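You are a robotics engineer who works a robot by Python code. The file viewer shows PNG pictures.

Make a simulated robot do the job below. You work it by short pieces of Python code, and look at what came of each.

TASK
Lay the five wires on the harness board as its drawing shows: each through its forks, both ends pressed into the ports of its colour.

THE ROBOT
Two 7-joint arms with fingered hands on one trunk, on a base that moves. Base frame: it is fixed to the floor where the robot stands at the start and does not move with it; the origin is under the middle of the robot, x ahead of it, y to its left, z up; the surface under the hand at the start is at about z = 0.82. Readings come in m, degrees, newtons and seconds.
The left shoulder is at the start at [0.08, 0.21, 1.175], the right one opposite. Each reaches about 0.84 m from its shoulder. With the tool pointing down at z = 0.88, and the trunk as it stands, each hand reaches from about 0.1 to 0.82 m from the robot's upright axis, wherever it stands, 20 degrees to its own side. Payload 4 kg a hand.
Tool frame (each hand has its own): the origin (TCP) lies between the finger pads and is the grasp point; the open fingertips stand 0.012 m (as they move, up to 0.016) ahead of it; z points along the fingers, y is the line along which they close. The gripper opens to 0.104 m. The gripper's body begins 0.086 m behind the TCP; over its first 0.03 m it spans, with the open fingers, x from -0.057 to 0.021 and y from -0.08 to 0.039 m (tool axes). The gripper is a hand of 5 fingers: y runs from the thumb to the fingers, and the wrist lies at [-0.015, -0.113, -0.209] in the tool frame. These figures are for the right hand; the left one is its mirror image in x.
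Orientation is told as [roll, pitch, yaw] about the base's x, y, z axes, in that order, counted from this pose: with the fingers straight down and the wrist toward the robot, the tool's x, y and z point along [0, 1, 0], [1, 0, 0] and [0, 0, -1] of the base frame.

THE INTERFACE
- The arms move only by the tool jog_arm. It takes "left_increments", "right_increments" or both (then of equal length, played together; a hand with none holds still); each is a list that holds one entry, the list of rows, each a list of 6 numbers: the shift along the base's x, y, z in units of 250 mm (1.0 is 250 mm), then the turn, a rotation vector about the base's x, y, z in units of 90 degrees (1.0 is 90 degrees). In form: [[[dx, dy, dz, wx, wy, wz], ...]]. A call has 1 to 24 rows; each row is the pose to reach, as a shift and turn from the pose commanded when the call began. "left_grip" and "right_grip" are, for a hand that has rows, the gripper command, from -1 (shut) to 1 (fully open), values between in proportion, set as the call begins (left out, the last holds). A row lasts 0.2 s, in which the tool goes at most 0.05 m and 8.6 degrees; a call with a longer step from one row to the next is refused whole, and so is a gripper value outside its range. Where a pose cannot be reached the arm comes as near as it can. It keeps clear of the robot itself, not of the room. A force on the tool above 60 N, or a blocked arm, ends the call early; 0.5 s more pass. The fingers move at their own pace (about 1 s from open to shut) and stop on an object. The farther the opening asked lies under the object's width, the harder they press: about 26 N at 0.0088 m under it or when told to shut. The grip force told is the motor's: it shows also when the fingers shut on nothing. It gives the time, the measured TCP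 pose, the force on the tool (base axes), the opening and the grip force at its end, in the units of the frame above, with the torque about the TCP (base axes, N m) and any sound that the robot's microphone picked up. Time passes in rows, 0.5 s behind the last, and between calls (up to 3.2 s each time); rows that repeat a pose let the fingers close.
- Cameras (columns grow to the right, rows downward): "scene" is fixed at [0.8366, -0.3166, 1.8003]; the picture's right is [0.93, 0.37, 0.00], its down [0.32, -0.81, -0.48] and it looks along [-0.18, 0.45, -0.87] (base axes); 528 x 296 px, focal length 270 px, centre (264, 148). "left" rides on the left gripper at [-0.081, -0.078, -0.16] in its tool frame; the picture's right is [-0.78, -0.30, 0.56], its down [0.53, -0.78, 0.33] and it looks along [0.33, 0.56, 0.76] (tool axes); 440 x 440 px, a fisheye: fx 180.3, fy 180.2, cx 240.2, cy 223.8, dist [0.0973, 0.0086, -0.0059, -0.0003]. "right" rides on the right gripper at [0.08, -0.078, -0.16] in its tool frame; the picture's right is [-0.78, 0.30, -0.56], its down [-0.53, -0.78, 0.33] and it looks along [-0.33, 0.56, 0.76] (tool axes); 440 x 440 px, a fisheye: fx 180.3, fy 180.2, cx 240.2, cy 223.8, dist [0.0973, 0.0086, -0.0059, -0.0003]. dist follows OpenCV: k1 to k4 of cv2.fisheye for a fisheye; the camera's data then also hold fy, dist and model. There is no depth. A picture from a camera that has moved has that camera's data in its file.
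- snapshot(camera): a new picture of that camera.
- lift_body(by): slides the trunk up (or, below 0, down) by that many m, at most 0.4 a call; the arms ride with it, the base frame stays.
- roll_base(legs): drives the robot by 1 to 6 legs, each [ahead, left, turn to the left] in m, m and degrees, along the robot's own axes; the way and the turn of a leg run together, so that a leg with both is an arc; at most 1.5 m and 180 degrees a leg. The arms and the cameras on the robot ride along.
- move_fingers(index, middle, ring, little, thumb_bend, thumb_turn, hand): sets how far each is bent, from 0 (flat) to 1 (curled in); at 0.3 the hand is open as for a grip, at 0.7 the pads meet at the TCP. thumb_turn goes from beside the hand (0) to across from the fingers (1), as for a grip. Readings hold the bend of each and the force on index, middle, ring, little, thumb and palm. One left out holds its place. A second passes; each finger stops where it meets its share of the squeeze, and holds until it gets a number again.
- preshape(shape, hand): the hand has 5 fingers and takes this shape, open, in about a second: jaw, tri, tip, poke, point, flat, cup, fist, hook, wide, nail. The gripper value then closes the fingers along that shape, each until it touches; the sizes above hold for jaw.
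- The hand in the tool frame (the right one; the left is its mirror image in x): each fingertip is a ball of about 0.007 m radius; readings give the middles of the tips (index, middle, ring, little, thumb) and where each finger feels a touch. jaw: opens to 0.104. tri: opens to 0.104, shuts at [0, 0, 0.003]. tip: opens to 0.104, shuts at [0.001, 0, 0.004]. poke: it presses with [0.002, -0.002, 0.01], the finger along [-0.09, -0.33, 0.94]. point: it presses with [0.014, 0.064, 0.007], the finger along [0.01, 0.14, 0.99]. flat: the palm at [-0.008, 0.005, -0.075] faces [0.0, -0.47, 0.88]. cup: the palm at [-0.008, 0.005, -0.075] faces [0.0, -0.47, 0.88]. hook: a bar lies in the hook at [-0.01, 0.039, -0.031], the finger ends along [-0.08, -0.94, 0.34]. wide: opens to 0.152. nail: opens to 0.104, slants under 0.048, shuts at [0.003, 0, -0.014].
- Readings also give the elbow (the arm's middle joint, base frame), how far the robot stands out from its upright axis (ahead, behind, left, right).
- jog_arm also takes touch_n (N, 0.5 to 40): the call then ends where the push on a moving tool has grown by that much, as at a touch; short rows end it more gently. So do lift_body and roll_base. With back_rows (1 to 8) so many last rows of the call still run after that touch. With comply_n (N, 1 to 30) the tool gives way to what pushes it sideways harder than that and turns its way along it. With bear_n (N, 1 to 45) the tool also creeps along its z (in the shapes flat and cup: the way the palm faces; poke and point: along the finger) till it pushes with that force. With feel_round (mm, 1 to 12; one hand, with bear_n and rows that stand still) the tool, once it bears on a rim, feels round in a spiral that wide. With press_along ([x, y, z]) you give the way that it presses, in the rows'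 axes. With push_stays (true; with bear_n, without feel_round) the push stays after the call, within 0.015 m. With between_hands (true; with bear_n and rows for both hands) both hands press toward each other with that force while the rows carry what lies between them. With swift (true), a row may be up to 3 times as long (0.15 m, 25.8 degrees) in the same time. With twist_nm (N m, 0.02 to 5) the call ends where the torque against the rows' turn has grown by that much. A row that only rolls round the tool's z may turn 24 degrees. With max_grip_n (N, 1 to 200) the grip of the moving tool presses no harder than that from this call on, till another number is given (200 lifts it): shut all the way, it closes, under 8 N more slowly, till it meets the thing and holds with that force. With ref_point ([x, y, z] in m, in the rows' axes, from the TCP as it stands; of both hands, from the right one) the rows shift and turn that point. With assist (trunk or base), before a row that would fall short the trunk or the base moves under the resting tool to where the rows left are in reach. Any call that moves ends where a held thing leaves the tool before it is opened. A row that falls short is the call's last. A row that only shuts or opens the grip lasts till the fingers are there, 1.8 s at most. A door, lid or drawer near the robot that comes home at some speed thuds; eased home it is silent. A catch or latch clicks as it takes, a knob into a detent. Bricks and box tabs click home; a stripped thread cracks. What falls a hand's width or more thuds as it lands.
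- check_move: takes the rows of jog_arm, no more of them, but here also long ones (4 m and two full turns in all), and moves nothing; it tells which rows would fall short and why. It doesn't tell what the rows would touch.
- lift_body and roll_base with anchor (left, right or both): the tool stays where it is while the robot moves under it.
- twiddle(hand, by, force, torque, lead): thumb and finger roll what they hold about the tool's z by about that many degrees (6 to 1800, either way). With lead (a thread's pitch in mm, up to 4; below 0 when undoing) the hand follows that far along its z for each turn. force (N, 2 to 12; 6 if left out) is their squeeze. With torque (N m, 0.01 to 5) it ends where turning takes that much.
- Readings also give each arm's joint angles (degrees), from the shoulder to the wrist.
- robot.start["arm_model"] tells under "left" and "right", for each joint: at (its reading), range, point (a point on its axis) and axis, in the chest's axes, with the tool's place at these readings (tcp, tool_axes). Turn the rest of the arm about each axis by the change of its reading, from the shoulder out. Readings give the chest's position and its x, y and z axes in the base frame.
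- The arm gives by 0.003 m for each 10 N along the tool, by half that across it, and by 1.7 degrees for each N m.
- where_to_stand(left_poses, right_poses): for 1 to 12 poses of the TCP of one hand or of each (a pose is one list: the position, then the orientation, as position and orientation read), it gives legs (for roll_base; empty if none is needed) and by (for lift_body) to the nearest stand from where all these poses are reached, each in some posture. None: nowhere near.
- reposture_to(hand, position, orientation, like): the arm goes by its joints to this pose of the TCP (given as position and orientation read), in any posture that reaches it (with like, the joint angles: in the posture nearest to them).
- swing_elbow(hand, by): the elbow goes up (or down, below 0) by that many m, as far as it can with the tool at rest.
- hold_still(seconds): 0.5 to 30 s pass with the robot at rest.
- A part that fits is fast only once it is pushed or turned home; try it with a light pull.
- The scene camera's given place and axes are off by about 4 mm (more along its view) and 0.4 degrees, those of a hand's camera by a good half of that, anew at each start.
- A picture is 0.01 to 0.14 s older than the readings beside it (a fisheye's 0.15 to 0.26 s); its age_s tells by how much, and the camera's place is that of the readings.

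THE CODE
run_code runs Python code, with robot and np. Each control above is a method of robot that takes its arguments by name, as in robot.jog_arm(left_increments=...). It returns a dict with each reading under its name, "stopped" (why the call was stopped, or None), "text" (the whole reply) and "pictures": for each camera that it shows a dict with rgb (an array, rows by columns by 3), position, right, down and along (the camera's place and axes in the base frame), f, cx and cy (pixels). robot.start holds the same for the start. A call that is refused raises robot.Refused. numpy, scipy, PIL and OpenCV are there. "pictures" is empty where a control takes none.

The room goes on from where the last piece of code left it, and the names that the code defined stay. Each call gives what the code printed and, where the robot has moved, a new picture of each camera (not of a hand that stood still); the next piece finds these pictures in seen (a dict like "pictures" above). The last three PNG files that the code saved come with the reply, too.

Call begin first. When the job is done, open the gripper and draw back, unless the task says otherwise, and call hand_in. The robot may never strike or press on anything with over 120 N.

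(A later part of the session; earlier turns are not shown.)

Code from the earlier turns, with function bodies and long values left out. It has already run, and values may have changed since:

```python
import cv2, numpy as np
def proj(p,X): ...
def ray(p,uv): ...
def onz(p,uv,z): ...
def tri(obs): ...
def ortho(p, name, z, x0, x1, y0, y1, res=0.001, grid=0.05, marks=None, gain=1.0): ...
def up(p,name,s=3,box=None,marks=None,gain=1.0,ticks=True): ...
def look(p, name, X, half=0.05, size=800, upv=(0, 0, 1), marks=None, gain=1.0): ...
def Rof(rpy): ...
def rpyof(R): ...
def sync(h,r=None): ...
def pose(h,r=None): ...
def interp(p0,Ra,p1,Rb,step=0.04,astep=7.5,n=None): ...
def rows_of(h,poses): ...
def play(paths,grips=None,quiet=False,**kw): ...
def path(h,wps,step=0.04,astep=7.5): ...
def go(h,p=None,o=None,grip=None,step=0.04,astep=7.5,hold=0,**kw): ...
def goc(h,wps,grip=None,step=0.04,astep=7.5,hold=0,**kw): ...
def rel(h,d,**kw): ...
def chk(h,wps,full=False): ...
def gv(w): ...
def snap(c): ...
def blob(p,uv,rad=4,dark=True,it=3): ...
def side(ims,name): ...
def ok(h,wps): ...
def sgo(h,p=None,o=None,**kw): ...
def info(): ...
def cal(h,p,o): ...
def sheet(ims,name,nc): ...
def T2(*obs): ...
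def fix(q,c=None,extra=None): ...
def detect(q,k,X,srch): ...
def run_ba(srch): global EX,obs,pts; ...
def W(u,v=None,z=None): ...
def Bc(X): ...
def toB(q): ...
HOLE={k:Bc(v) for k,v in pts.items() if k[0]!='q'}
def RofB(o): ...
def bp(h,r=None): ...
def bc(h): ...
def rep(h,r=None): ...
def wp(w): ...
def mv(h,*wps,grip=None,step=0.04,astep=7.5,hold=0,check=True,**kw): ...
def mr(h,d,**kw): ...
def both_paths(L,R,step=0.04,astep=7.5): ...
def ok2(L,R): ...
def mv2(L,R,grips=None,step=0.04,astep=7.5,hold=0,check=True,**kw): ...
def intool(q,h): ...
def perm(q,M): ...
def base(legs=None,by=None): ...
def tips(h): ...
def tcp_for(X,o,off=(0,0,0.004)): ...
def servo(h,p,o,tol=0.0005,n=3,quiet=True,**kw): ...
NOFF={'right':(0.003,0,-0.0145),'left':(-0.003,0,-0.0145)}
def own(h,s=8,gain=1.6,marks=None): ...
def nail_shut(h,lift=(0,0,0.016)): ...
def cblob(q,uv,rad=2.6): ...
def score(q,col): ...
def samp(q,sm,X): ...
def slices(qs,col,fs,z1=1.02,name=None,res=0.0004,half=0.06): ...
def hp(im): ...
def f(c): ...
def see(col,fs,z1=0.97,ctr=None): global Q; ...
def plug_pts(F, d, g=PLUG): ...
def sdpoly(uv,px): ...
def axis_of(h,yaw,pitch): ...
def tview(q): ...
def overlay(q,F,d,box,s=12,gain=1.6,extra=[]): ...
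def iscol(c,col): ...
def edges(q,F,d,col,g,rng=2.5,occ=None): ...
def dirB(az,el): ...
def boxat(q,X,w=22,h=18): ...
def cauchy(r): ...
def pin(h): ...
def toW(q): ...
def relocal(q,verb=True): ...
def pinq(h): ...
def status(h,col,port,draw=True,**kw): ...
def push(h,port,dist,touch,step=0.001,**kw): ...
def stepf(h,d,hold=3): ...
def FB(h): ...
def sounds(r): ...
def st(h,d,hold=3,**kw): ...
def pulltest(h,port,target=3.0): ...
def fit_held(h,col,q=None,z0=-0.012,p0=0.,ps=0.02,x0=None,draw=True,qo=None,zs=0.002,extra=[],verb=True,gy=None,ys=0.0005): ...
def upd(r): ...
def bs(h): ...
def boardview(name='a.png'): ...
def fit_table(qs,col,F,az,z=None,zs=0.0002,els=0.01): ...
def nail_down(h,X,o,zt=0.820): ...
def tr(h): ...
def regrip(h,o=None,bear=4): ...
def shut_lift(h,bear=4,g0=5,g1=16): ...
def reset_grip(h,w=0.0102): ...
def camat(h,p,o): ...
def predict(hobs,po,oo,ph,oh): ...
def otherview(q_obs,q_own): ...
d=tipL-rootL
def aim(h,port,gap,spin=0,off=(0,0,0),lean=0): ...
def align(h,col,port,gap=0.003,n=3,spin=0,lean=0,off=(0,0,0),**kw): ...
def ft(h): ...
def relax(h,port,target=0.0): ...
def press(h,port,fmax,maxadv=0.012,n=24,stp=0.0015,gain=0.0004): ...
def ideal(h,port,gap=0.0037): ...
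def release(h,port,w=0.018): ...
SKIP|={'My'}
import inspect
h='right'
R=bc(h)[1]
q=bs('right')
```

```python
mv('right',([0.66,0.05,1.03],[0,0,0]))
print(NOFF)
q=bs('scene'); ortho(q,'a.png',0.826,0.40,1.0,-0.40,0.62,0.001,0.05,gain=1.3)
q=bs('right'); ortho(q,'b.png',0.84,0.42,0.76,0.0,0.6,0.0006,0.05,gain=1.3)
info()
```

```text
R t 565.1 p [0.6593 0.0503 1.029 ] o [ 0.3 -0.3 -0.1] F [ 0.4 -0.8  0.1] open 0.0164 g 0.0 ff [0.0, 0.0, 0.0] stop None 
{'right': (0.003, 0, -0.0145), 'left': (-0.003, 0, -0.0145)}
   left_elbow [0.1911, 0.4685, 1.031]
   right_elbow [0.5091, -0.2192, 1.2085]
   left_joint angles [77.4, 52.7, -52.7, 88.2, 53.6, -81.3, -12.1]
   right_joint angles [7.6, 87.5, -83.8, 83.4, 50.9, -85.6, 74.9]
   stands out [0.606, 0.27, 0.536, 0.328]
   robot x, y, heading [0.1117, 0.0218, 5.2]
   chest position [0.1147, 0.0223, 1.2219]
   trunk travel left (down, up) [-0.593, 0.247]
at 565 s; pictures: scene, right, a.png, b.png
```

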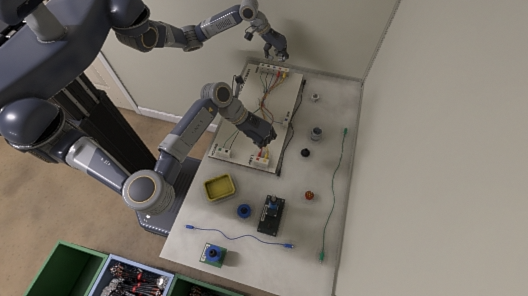

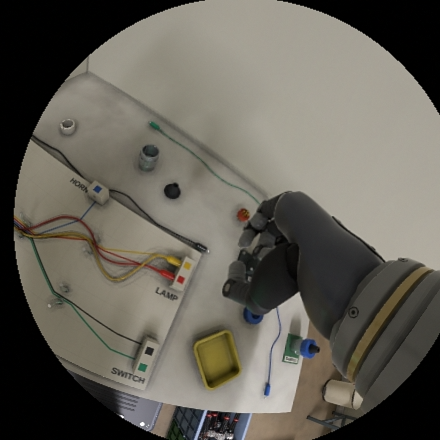

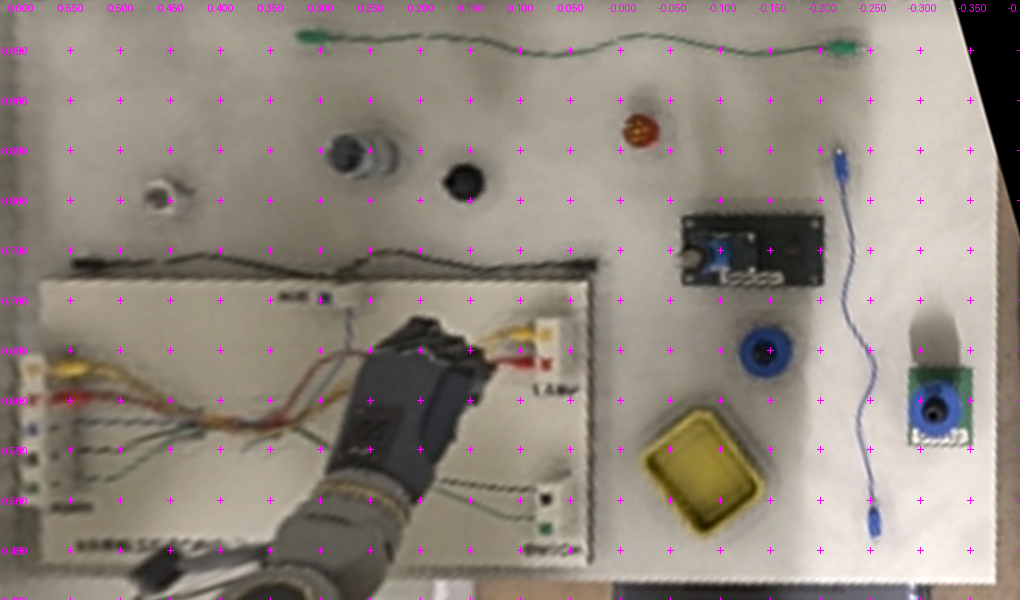

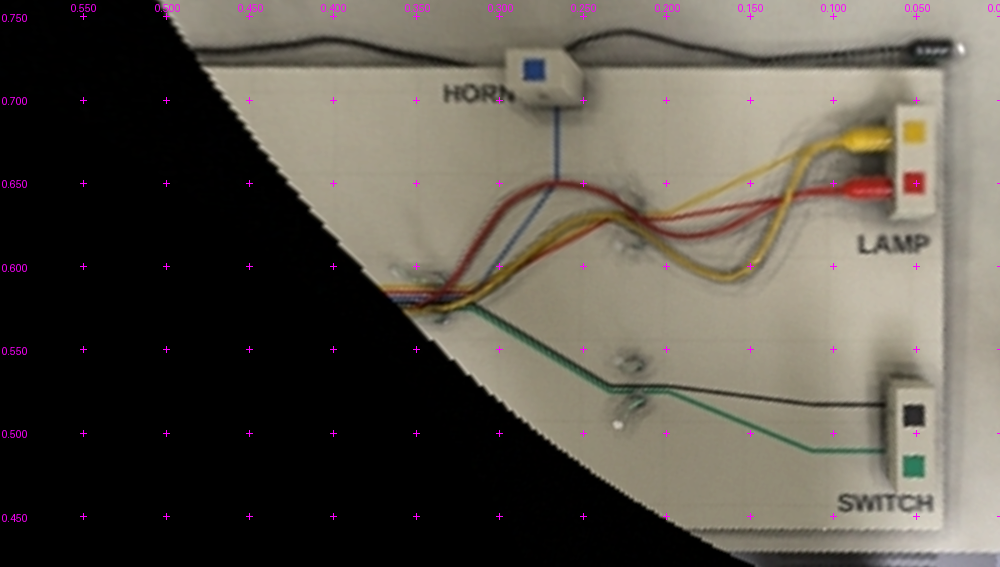

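```python
mv2([([0.55,0.45,1.08],[0,0,0])],[([0.58,-0.05,1.12],[0,0,30]),([0.58,-0.22,1.12],[0,0,70])])
base([[0.09,0,0]],-0.05); info()
print(ok('right',[wp(([0.83,-0.25,1.07],[0,0,95])),wp(([0.83,-0.216,0.90],[0,0,95])),wp(([0.83,-0.216,0.812],[0,0,95]))]))
```

```text
L t 567.0 p [0.5528 0.4506 1.0816] o [ 0.1  0.2 -0. ] F [ 0.   0.3 -0.5] open 0.0192 g 0.1 ff [0.0, 0.0, 0.1] stop None 
R t 567.0 p [ 0.5796 -0.05    1.1192] o [ 0.   0.  30.1] F [ 0.1 -0.2 -0.1] open 0.0164 g 0.1 ff [0.0, 0.0, 0.1] stop None 
roll None [0.2011, 0.0279, 5.0]
lift None [0.2033, 0.0289, 1.1751]
   left_elbow [0.2735, 0.505, 1.0254]
   right_elbow [0.5443, -0.3477, 1.1725]
   left_joint angles [79.5, 62.5, -45.0, 100.9, 62.9, -97.6, -1.3]
   right_joint angles [36.4, 90.9, -67.2, 107.8, 73.8, -83.0, 39.7]
   stands out [0.519, 0.27, 0.536, 0.472]
   robot x, y, heading [0.2009, 0.0278, 5.0]
   chest position [0.2033, 0.0289, 1.1751]
   trunk travel left (down, up) [-0.549, 0.291]
right right hand would fall short: row 6, 11 (row 6: joint 4 at its end (1 is at the shoulder); short by 0.004 m and 1.0 degrees; the last pose is in reach with the trunk moved by -0.05 m; with assist the robot looks for a place from which the rows are in reach)
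False
at 570 s; pictures: scene, right, left
```

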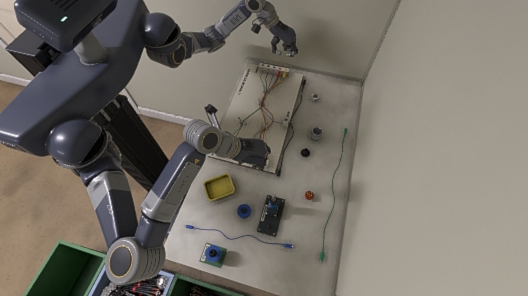

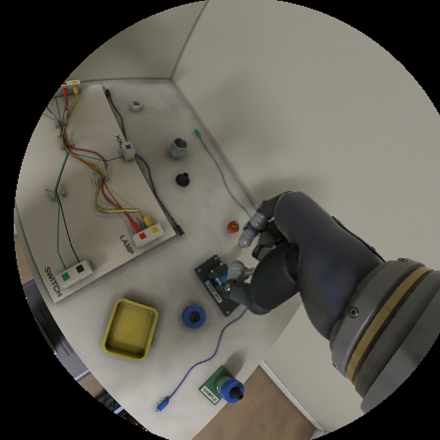

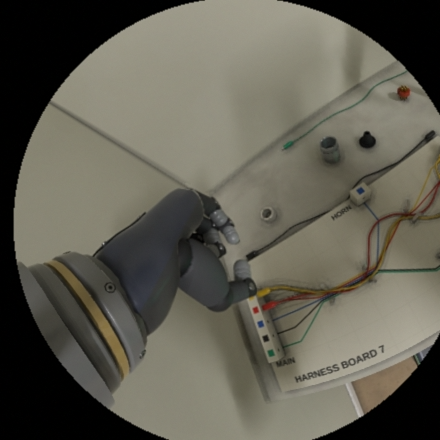

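```python
mv2([([0.60,0.45,1.10],[0,0,0])],[([0.68,-0.24,1.14],[0,0,75])])
base(None,-0.05)
print(bp('right')[0],bp('left')[0])
print(ok('right',[wp(([0.825,-0.25,1.02],[0,0,95])),wp(([0.83,-0.216,0.90],[0,0,95])),wp(([0.83,-0.216,0.812],[0,0,95]))]))
info()
```

```text
L t 572.2 p [0.6005 0.449  1.1014] o [ 0.1  0.2 -0. ] F [-0.7 -0.  -0.1] open 0.0192 g 0.0 ff [0.0, 0.0, 0.1] stop None 
R t 572.2 p [ 0.6799 -0.2403  1.1396] o [ 0.2 -0.  74.7] F [-0.5 -0.1  0.6] open 0.0164 g 0.1 ff [0.0, 0.1, 0.1] stop None 
lift None [0.2035, 0.0279, 1.1304]
[ 0.6804 -0.2399  1.0895] [0.5995 0.4504 1.0521]
True
   left_elbow [0.2458, 0.5277, 1.0371]
   right_elbow [0.4875, -0.4075, 1.1122]
   left_joint angles [86.0, 74.2, -43.0, 102.9, 76.9, -101.4, 4.0]
   right_joint angles [52.8, 88.6, -50.2, 77.0, 108.4, -103.0, -41.6]
   stands out [0.546, 0.27, 0.556, 0.527]
   robot x, y, heading [0.2009, 0.0278, 5.0]
   chest position [0.2035, 0.0279, 1.1304]
   trunk travel left (down, up) [-0.506, 0.334]
at 573 s; pictures: scene, right, left
```

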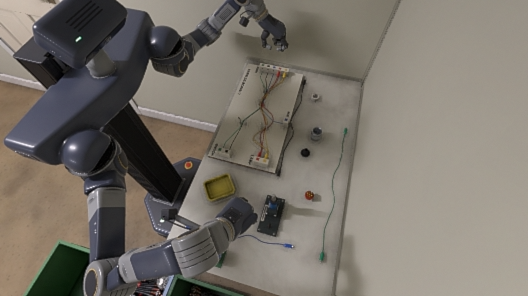

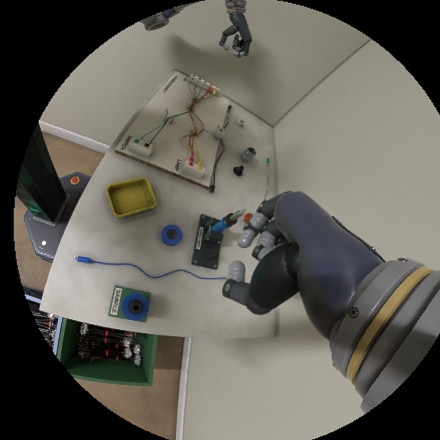

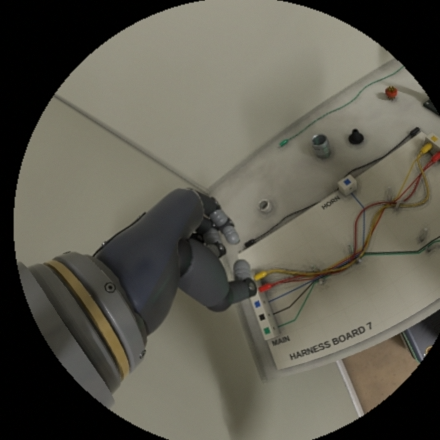

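```python
h='right'
mv(h,([0.825,-0.25,1.02],[0,0,95]),([0.845,-0.228,0.89],[0,0,95]),grip=gv(0.022),hold=2)
info()
q=bs(h); F,d,E=fit_table([q],'b',[0.8455,-0.2144],5)
side([overlay(q,F,d,boxat(q,F-d*0.012)),look(q,None,F,0.06,500,gain=1.3)['I']],'a.png')
```

```text
right right hand would fall short: row 6 (row 6: joint 4 at its end (1 is at the shoulder); short by 0.012 m and 0.0 degrees; no clear posture reaches the last pose from here; it does with the base 0.1 m ahead and 0.0 to the left; it does with the tool turned by [3.0, -15.0, 0.0] degrees about the base axes; with assist the robot looks for a place from which the rows are in reach)
Traceback (most recent call last):
  File "code110", line 2, in <module>
    mv(h,([0.825,-0.25,1.02],[0,0,95]),([0.845,-0.228,0.89],[0,0,95]),grip=gv(0.022),hold=2)
    ~~^^^^^^^^^^^^^^^^^^^^^^^^^^^^^^^^^^^^^^^^^^^^^^^^^^^^^^^^^^^^^^^^^^^^^^^^^^^^^^^^^^^^^^
  File "code18", line 14, in mv
    if check and not ok(h,ws): raise RuntimeError('not in reach')
                               ^^^^^^^^^^^^^^^^^^^^^^^^^^^^^^^^^^
RuntimeError: not in reach
at 573 s; pictures: scene
```

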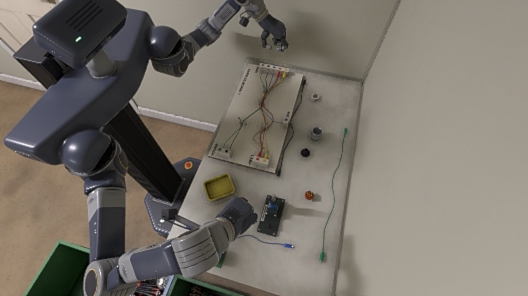

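```python
q=bs('scene'); up(q,'a.png',3,(0,0,300,296),gain=1.3)
for px,z in (((178,193),0.15),((178,193),0.25),((190,160),0.12),((165,232),0.12)): print(px,z,onz(q,px,z))
q=bs('right'); look(q,'b.png',[0.30,0.0,0.6],0.45,800,gain=1.3)
print(robot.where_to_stand(right_poses=[list(W(np.array([0.845,-0.228,0.89])))+[0,0,100],list(W(np.array([0.84,-0.216,0.81])))+[0,0,100]]))
```

```text
(178, 193) 0.15 [0.1052 0.0183 0.15  ]
(178, 193) 0.25 [ 0.1468 -0.0065  0.25  ]
(190, 160) 0.12 [0.0725 0.2704 0.12  ]
(165, 232) 0.12 [ 0.1207 -0.2254  0.12  ]
{'stopped': None, 'text': 'legs: [[0.15, 0.0, 0.0]]\nby: 0.0', 'legs': [[0.15, 0.0, 0.0]], 'by': 0.0, 'pictures': {}}
at 573 s; pictures: scene, a.png, b.png
```

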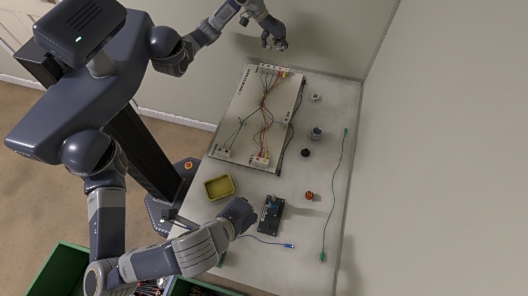

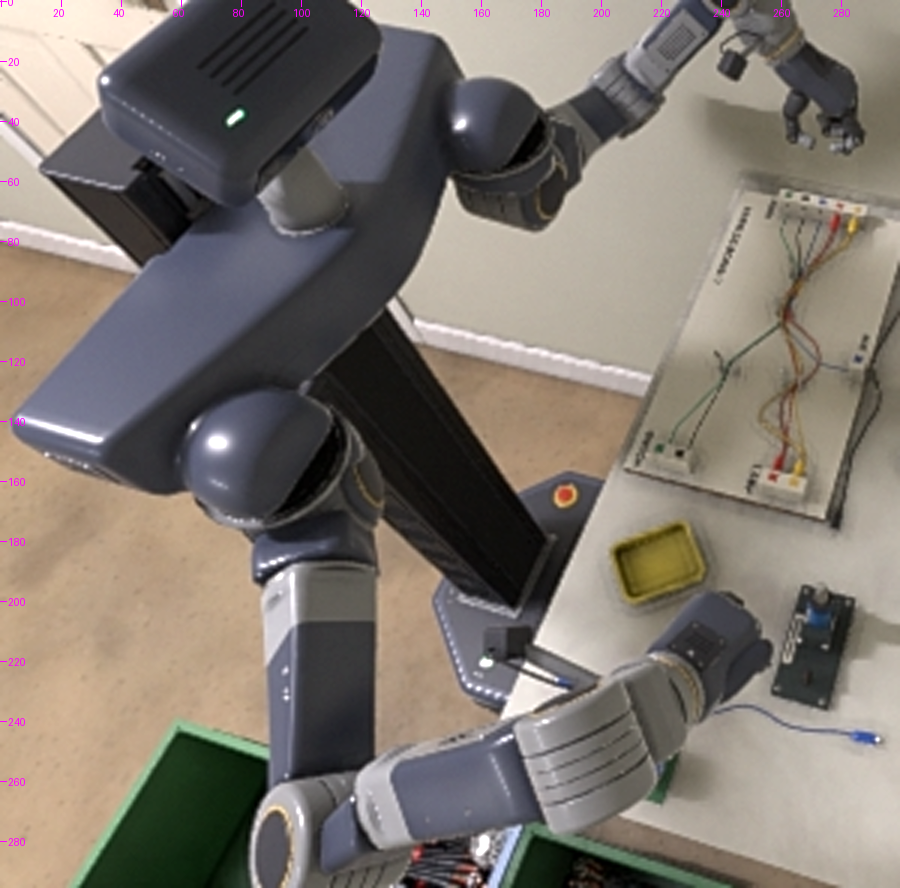

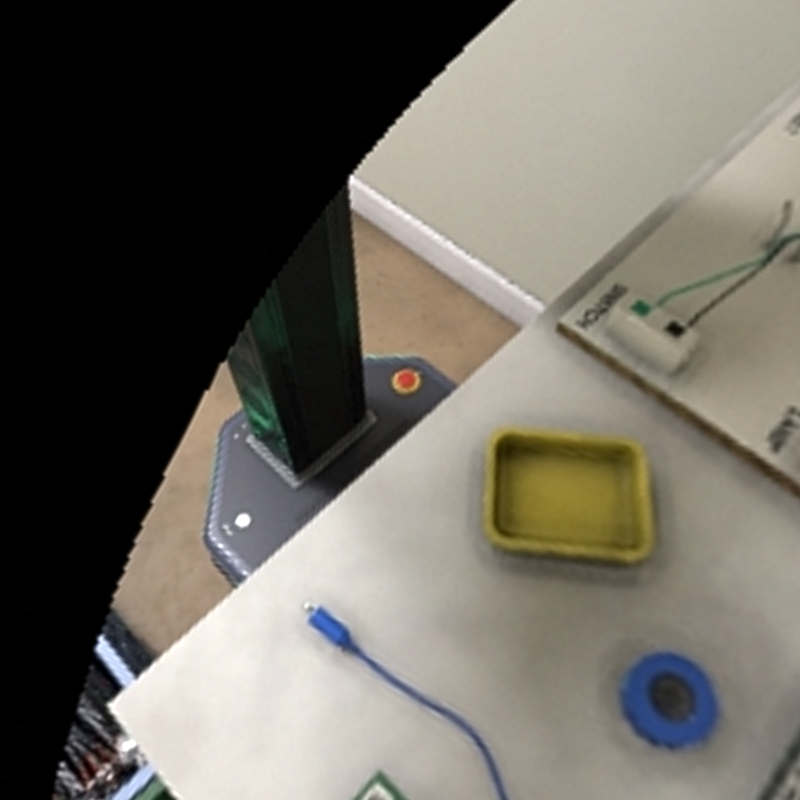

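```python
base([[0.06,0,0]])
mv(h,([0.825,-0.25,1.02],[0,0,95]),([0.845,-0.228,0.89],[0,0,95]),grip=gv(0.022),hold=2)
info()
q=bs(h); F,d,E=fit_table([q],'b',[0.8455,-0.2144],5)
side([overlay(q,F,d,boxat(q,F-d*0.012)),look(q,None,F,0.06,500,gain=1.3)['I']],'a.png')
```

```text
roll None [0.2606, 0.0351, 4.9]
R t 577.0 p [ 0.8435 -0.2275  0.8882] o [ 0.   0.3 95.2] F [-0.4  0.3 -0.3] open 0.022 g 0.0 ff [0.0, 0.0, 0.1] stop None 
   left_elbow [0.3041, 0.5304, 1.0358]
   right_elbow [0.604, -0.3218, 1.0477]
   left_joint angles [86.2, 74.0, -42.9, 103.1, 76.9, -101.3, 3.9]
   right_joint angles [33.2, 76.2, -62.0, 42.5, 97.0, -97.0, -86.8]
   stands out [0.651, 0.27, 0.556, 0.456]
   robot x, y, heading [0.2604, 0.0351, 4.9]
   chest position [0.2634, 0.0339, 1.1306]
   trunk travel left (down, up) [-0.506, 0.334]
  n [76] inl 79 F [ 0.8462 -0.2131  0.8258] az,el [5.3 0. ]
at 577 s; pictures: scene, right, left, a.png
```

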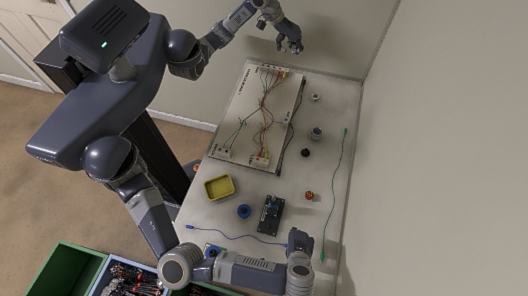

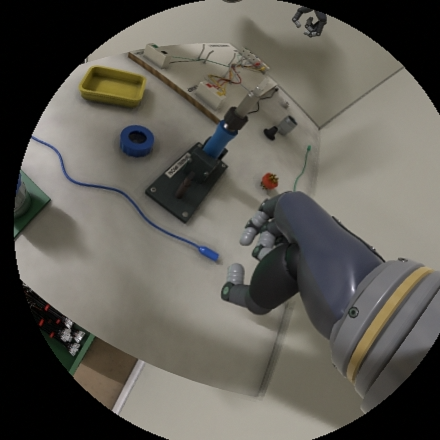

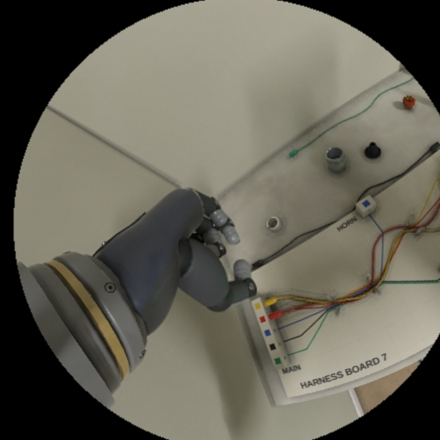

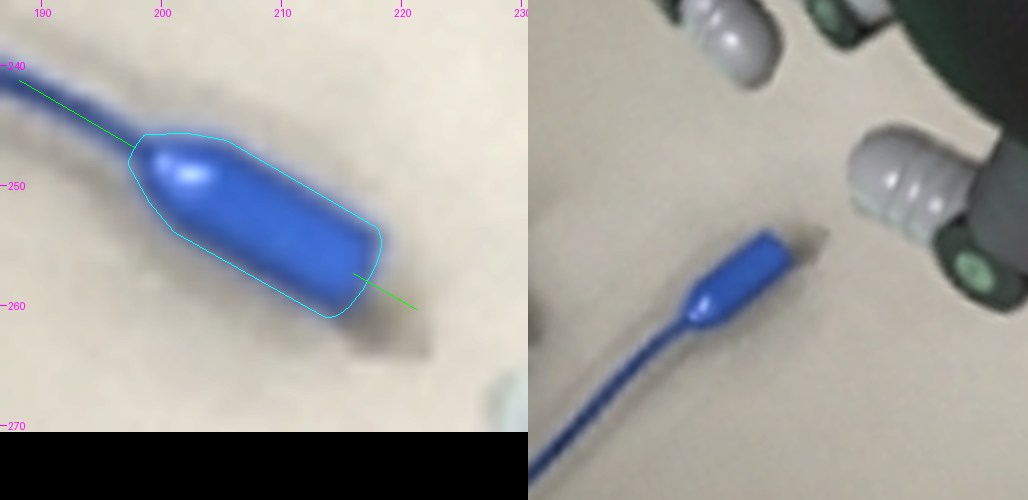

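```python
print([ (j['range']) for j in robot.start['arm_model']['right']['joints']] if 'joints' in robot.start['arm_model']['right'] else robot.start['arm_model']['right'])
r=upd(robot.swing_elbow(hand='right',by=0.04)); print(r['stopped'],r['right_elbow'],r['right_joint angles']); sync(h)
X=F-d*0.015; o=[0,0,95.3]
mv(h,(tcp_for([X[0],X[1],0.85],o,NOFF[h]),o),step=0.02,hold=2); info()
q=bs(h); F,d,E=fit_table([q],'b',F,5); overlay(q,F,d,boxat(q,F-d*0.012)).save('a.png')
```

```text
{'at': [-9.51, 85.7, -37.29, 72.51, 24.62, -115.53, 44.18], 'range': [[-107.0, 107.0], [-66.0, 124.0], [-147.0, 147.0], [2.0, 147.0], [-164.0, 164.0], [-115.0, 115.0], [-172.0, 172.0]], 'point': [[0.0766, -0.2118, 0.07], [0.0768, -0.2117, 0.0], [0.1653, -0.1969, -0.0065], [0.3728, -0.1744, -0.0375], [0.3781, -0.1136, 0.0393], [0.43, 0.0144, 0.1894], [0.4723, 0.0145, 0.1337]], 'axis': [[0.0027, 0.0014, -1.0], [0.1652, -0.9863, -0.001], [0.9837, 0.1648, -0.072], [0.1745, -0.7781, 0.6035], [0.2541, 0.6277, 0.7358], [0.555, -0.7177, 0.4206], [0.6053, 0.0016, -0.796]], 'slides': [False, False, False, False, False, False, False], 'tcp': [0.5443, 0.0298, -0.0193], 'tool_axes': [[-0.0004, 1.0, 0.0017], [1.0, 0.0004, 0.0043], [0.0043, 0.0017, -1.0]]}
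None [0.6038, -0.3345, 1.089] [35.3, 82.3, -79.0, 42.4, 113.5, -90.8, -88.5]
R t 579.0 p [ 0.8345 -0.2147  0.8352] o [ 0.3 -0.5 95.2] F [-0.2  0.2  0.2] open 0.022 g 0.0 ff [0.1, 0.1, 0.0] stop None 
   left_elbow [0.3003, 0.5356, 1.0333]
   right_elbow [0.5977, -0.3361, 1.0569]
   left_joint angles [86.2, 73.8, -43.0, 103.2, 76.7, -101.2, 3.8]
   right_joint angles [36.1, 76.5, -81.2, 44.9, 111.8, -85.5, -89.8]
   stands out [0.64, 0.27, 0.556, 0.466]
   robot x, y, heading [0.2604, 0.0351, 4.9]
   chest position [0.2622, 0.0337, 1.1314]
   trunk travel left (down, up) [-0.506, 0.334]
  n [76] inl 74 F [ 0.8458 -0.2139  0.8258] az,el [5.1 0. ]
at 579 s; pictures: scene, right, a.png
```

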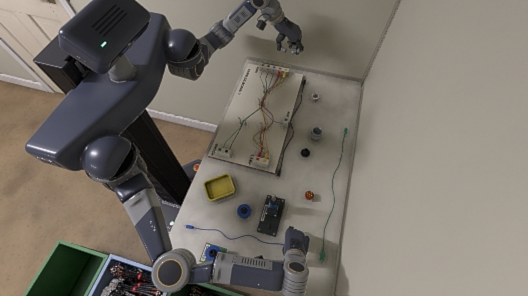

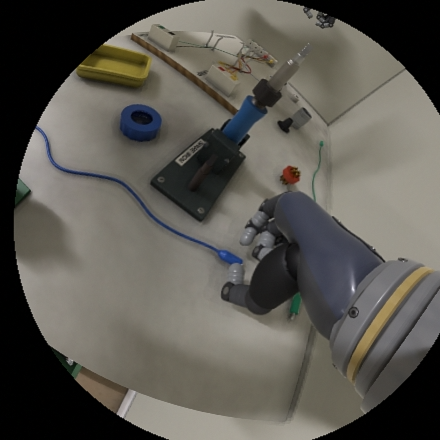

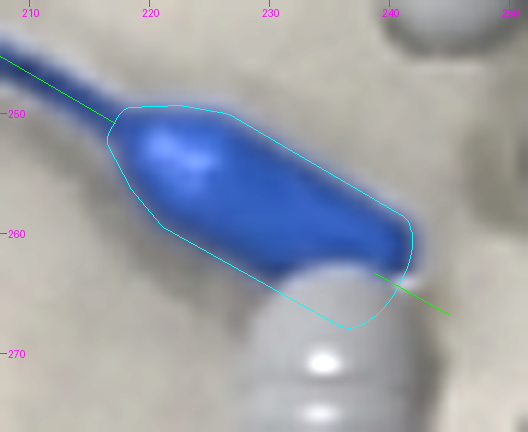

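```python
X=F-d*0.015
nail_down(h,X,o); nail_shut(h); tr(h)
KB=dict(z0=-0.0128,zs=1e-5,p0=0.,ps=0.005)
fit_held(h,'b',**KB).save('a.png')
```

```text
err [-0.0002  0.0019 -0.0142]
R t 582.4 p [ 0.8352 -0.2147  0.8132] o [ 0.2 -0.5 95.2] F [ 0.5 -0.8  2.3] open 0.0223 g 0.0 ff [2.2, 0.0, 0.8] stop None 
  tips (array([ 0.8307, -0.1968,  0.8265]), array([ 0.8344, -0.2332,  0.8278]))
R t 584.5 p [ 0.8347 -0.2147  0.8128] o [ 0.3 -0.6 95.2] F [-0.5  0.   3.7] open 0.0088 g 4.6 ff [7.2, 0.0, 4.1] stop None 
  tips (array([ 0.8298, -0.2048,  0.8282]), array([ 0.8328, -0.2271,  0.8284]))
R t 585.9 p [ 0.835  -0.2142  0.8267] o [ 0.3 -0.5 95.2] F [-0.5 -0.2  0.3] open 0.008 g 4.9 ff [3.1, 0.0, 3.3] stop None 
R t 586.8 p [ 0.8351 -0.2142  0.8267] o [ 0.3 -0.5 95.2] F [-0.3  0.4 -0.2] open 0.0064 g 10.3 ff [8.6, 0.0, 8.7] stop None 
    g 10.3 touch [[0.0031, 0.0044, -0.0133], [0.0023, -0.0067, -0.014]] tips [0.0031, 0.0086, -0.0134] [0.0024, -0.0129, -0.0149]
  right inl 69 / 83 grip y,z [-0.0017 -0.0128] fing y -0.0022 sep 0.0215 front 0.0147 yaw,pitch [3.1 0. ] tip [-0.0202 -0.0004 -0.0128]
at 587 s; pictures: scene, right, a.png
```

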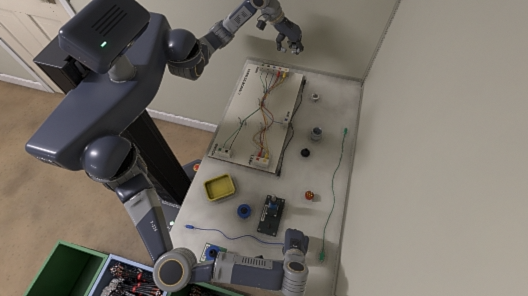

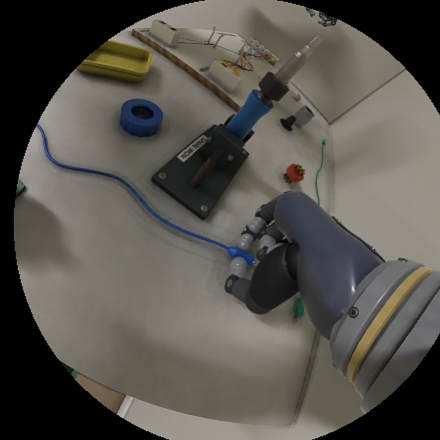

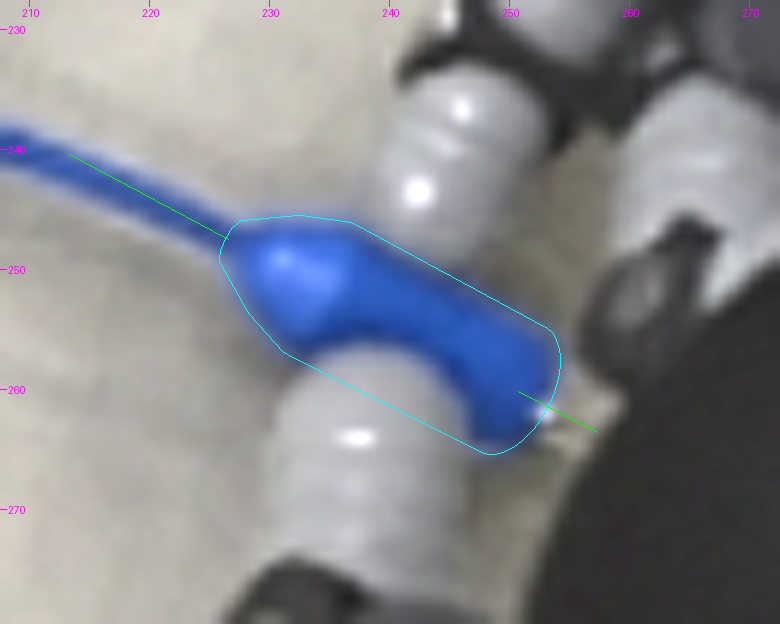

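```python
mv(h,([0.83,-0.235,0.90],[0,0,95]),([0.80,-0.25,0.98],[0,0,90]),step=0.02)
base(None,0.10)
base([[-0.15,0,0]])
info(); print(bp(h)[0],bp('left')[0]); tr(h)
```

```text
R t 589.0 p [ 0.7995 -0.2483  0.9792] o [-0.4  0.4 89.9] F [0.1 0.2 0.8] open 0.0064 g 9.2 ff [8.6, 0.0, 8.8] stop None 
lift None [0.2626, 0.0341, 1.2301]
roll None [0.1073, 0.0206, 5.0]
   left_elbow [0.1545, 0.5214, 1.1357]
   right_elbow [0.4177, -0.399, 1.2195]
   left_joint angles [86.1, 74.2, -43.0, 102.9, 76.9, -101.2, 3.9]
   right_joint angles [47.5, 89.0, -74.4, 59.8, 116.9, -93.5, -73.9]
   stands out [0.601, 0.27, 0.556, 0.51]
   robot x, y, heading [0.1073, 0.0206, 5.0]
   chest position [0.1123, 0.0208, 1.2311]
   trunk travel left (down, up) [-0.605, 0.235]
[ 0.6503 -0.2475  1.0784] [0.5113 0.4501 1.1506]
    g 10.0 touch [[0.0033, 0.005, -0.0128], [0.0027, -0.0069, -0.0148]] tips [0.0037, 0.0093, -0.0145] [0.0024, -0.0129, -0.0149]
at 594 s; pictures: scene, right, left
```

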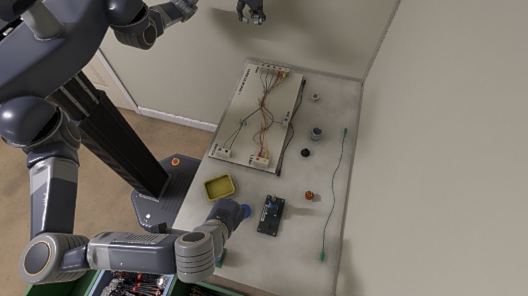

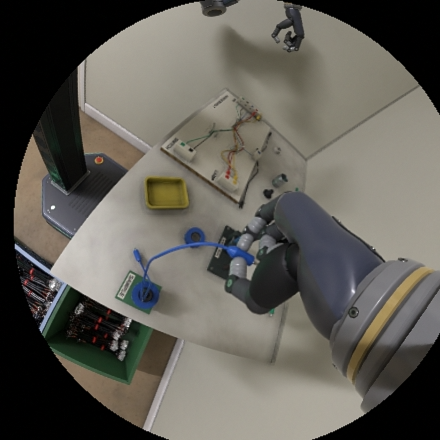

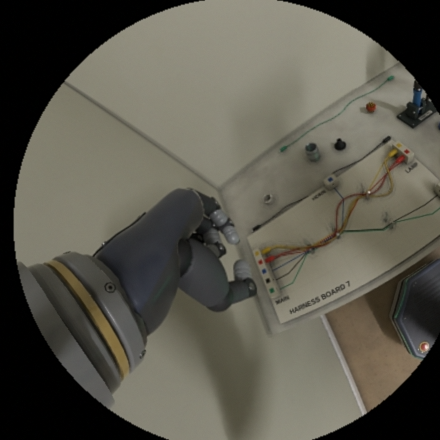

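```python
mv(h,([0.62,-0.235,1.16],[0,0,75]),step=0.02)
base(None,0.13)
upd(robot.hold_still(seconds=1.5))
info(); print(bp(h)[0],bp('left')[0]); tr(h)
a=bs('left'); b=bs('scene')
side([look(a,None,[0.58,-0.24,1.05],0.3,700,gain=1.3)['I'],look(b,None,[0.58,-0.24,0.95],0.3,700,gain=1.3)['I']],'a.png')
```

```text
R t 595.6 p [ 0.6213 -0.2358  1.1594] o [-0.1  0.1 74.8] F [-0.2  0.5  0.6] open 0.0066 g 9.8 ff [8.6, 0.1, 8.8] stop None 
lift None [0.1141, 0.0201, 1.3593]
   left_elbow [0.1516, 0.5212, 1.2614]
   right_elbow [0.3838, -0.4258, 1.3873]
   left_joint angles [86.0, 74.2, -42.7, 102.9, 76.9, -101.4, 3.9]
   right_joint angles [55.1, 96.8, -69.0, 72.5, 120.4, -89.5, -50.6]
   stands out [0.576, 0.27, 0.556, 0.528]
   robot x, y, heading [0.1074, 0.0206, 5.0]
   chest position [0.114, 0.0201, 1.3593]
   trunk travel left (down, up) [-0.735, 0.105]
[ 0.62   -0.2363  1.291 ] [0.5122 0.4497 1.2814]
    g 9.8 touch [[0.0041, 0.0047, -0.0134], [0.0026, -0.0065, -0.0143]] tips [0.0049, 0.0091, -0.0146] [0.0024, -0.0129, -0.0149]
at 600 s; pictures: scene, right, left, a.png
```

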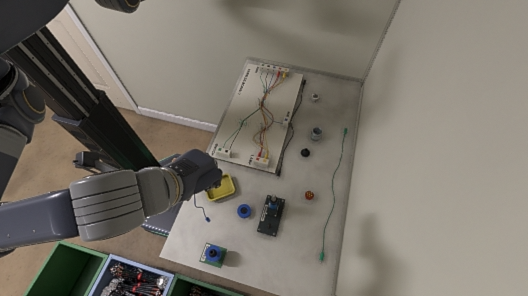

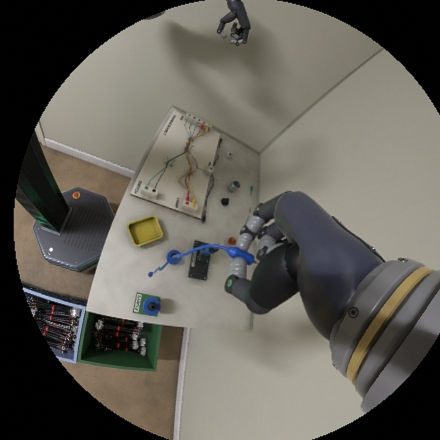

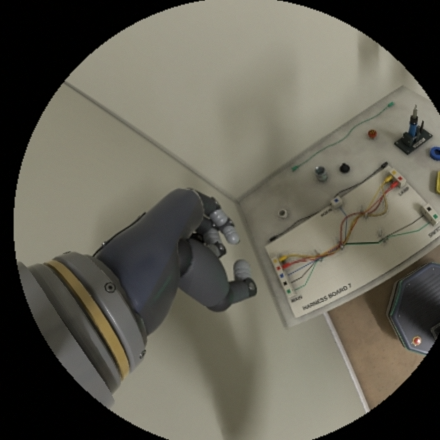

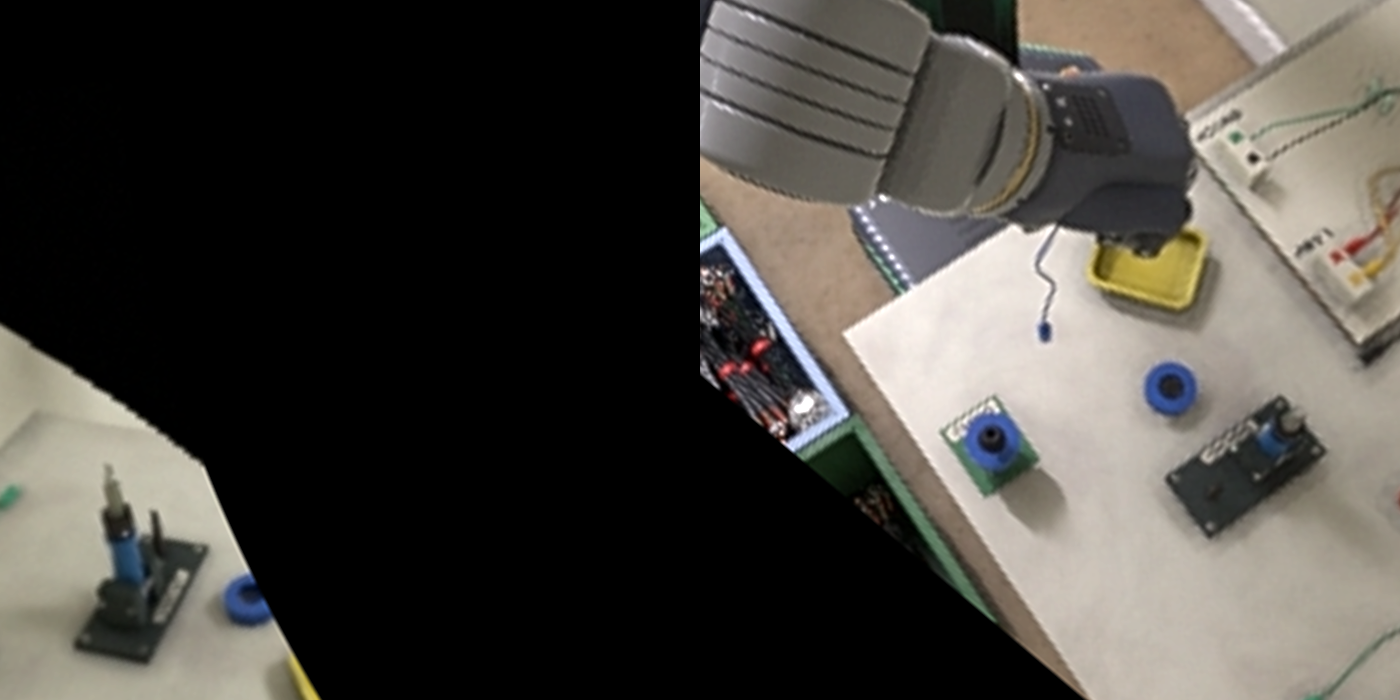

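```python
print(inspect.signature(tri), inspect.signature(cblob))
a=bs('right'); b=bs('scene')
side([up(a,'I',8,(130,250,180,300)),up(b,'I',8,(185,195,235,245))],'a.png')
try: print(tri([(a,(151,274)),(b,(208,219.5))]))
except Exception as e:
    print(e); print(tri(a,(151,274),b,(208,219.5)))
```

```text
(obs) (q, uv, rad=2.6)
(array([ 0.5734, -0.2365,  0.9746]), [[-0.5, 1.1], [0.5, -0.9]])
at 600 s; pictures: a.png
```

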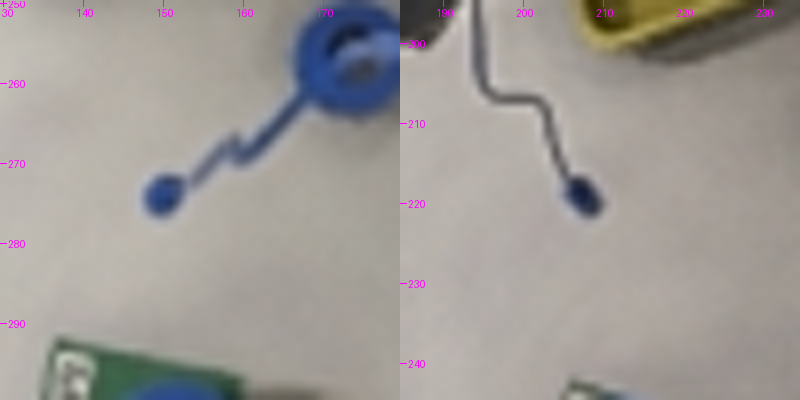

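```python
mv('left',([0.62,0.49,1.24],[0,0,0]))
mv(h,([0.55,-0.10,1.28],[0,0,45]),([0.51,0.10,1.27],[0,0,15]),([0.499,0.29,1.26],[0,0,0]),step=0.02,astep=4)
upd(robot.hold_still(seconds=2)); info(); tr(h)
a=bs('right'); b=bs('scene'); c=bs('left')
X=[0.487,0.335,0.944]
side([look(q,None,X,0.1,600,gain=1.3,marks=[X])['I'] for q in (a,b,c)],'a.png')
```

```text
L t 601.1 p [0.6178 0.4908 1.2396] o [ 0.1  0.  -0.2] F [ 0.4 -0.9  0.2] open 0.0192 g 0.0 ff [0.0, 0.1, 0.0] stop None 
R t 609.2 p [0.499  0.2899 1.2604] o [-0.2  0.   0.1] F [0.4 0.1 0.1] open 0.0066 g 10.4 ff [8.3, 0.0, 8.1] stop None 
   left_elbow [0.2169, 0.52, 1.2683]
   right_elbow [0.4216, 0.0165, 1.4285]
   left_joint angles [73.4, 74.4, -49.3, 81.8, 67.3, -88.6, -4.8]
   right_joint angles [-41.7, 102.8, -88.4, 51.9, 61.6, -99.7, 87.8]
   stands out [0.563, 0.27, 0.553, 0.298]
   robot x, y, heading [0.1074, 0.0206, 5.0]
   chest position [0.1126, 0.0235, 1.3612]
   trunk travel left (down, up) [-0.735, 0.105]
    g 10.2 touch [[0.0051, 0.005, -0.0124], [0.0032, -0.006, -0.0149]] tips [0.0049, 0.0091, -0.0146] [0.0039, -0.0115, -0.0155]
at 613 s; pictures: scene, right, left, a.png
```

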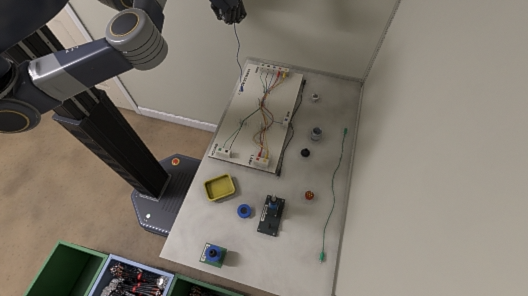

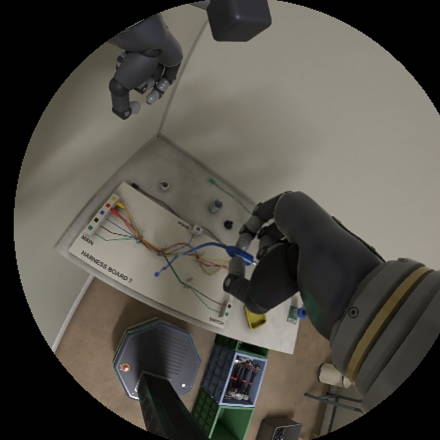

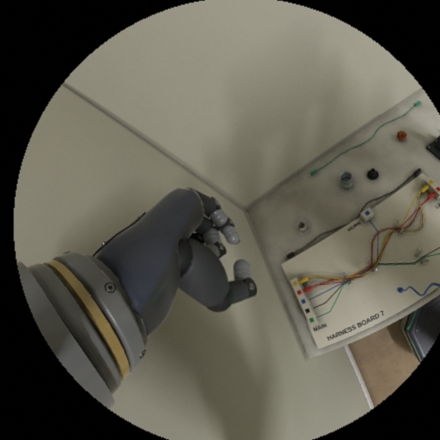

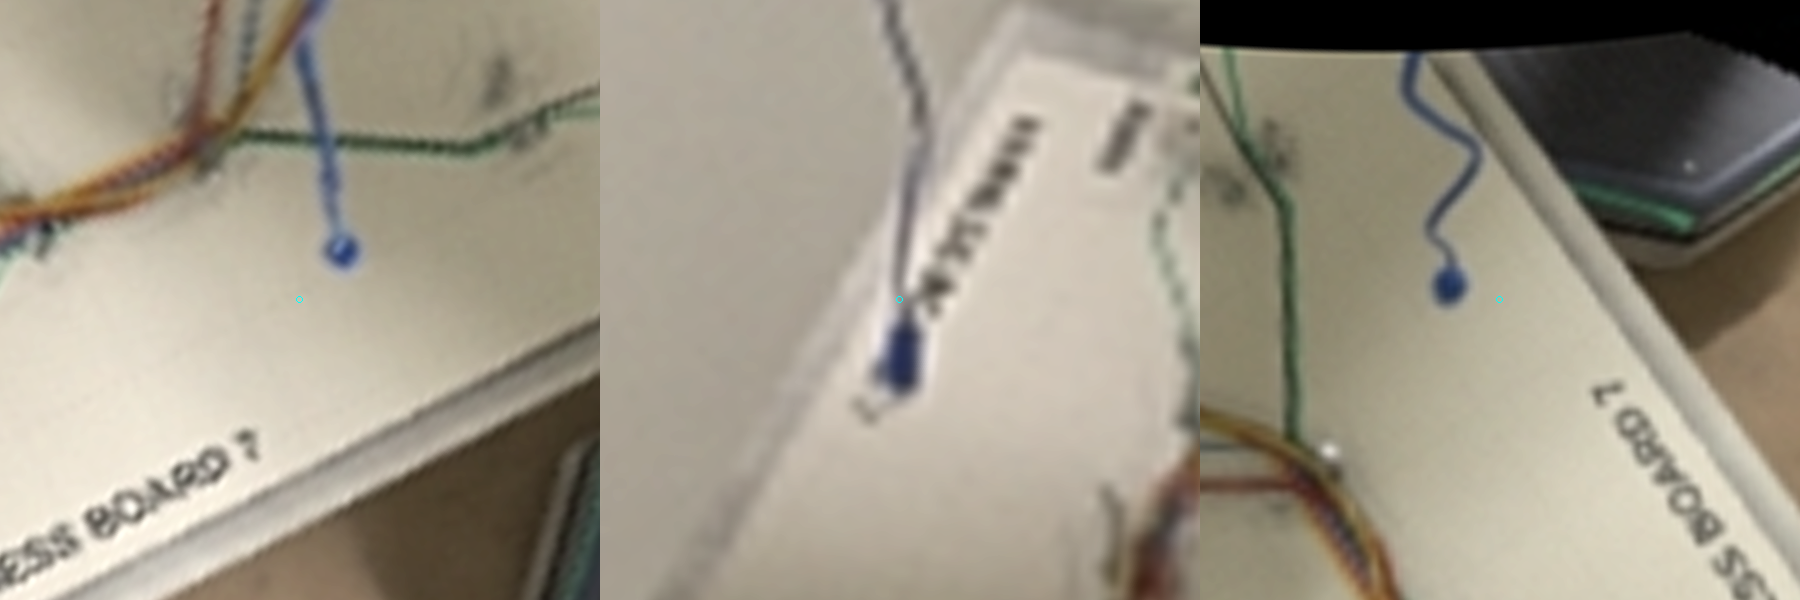

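```python
def bluespot(q,X,r=7,col='b'):
    from scipy.ndimage import gaussian_filter
    s=gaussian_filter(score(q,col),1.3); u,v=np.round(proj(q,X)).astype(int)
    w=s[v-r:v+r+1,u-r:u+r+1]; j,i=np.unravel_index(w.argmax(),w.shape); return (u-r+i,v-r+j)
P,res=tri([(a,(157.5,274.5)),(b,(241,88.5)),(c,(401,290))]); print(P,res)
```

```text
[0.4956 0.32   0.9373] [[-0.4, 0.2], [0.2, -0.0], [0.4, -0.3]]
at 613 s; pictures: none, as the robot has not moved
```

```python
mr(h,[-0.008,0.03,0],step=0.01)
base(None,-0.075)
p0=bc(h)[0]
mv(h,p0+[0,-0.02,-0.015],p0+[0,-0.06,-0.04],p0+[0,-0.10,-0.075],step=0.012,hold=2)
a=bs('right'); b=bs('scene'); c=bs('left')
X=[0.487,0.32,0.85]
side([look(q,None,X,0.1,600,gain=1.3,marks=[X])['I'] for q in (a,b,c)],'a.png')
```

```text
R t 615.1 p [0.4915 0.3201 1.2592] o [-0.3  0.   0.1] F [-0.7 -0.8  1. ] open 0.0066 g 10.2 ff [8.2, 0.1, 8.0] stop None 
lift None [0.1117, 0.0234, 1.2854]
R t 620.1 p [0.4909 0.2192 1.1098] o [-0.2  0.   0.2] F [0.7 0.2 0.2] open 0.0066 g 10.3 ff [8.3, 0.1, 8.0] stop None
at 621 s; pictures: scene, right, left, a.png
```

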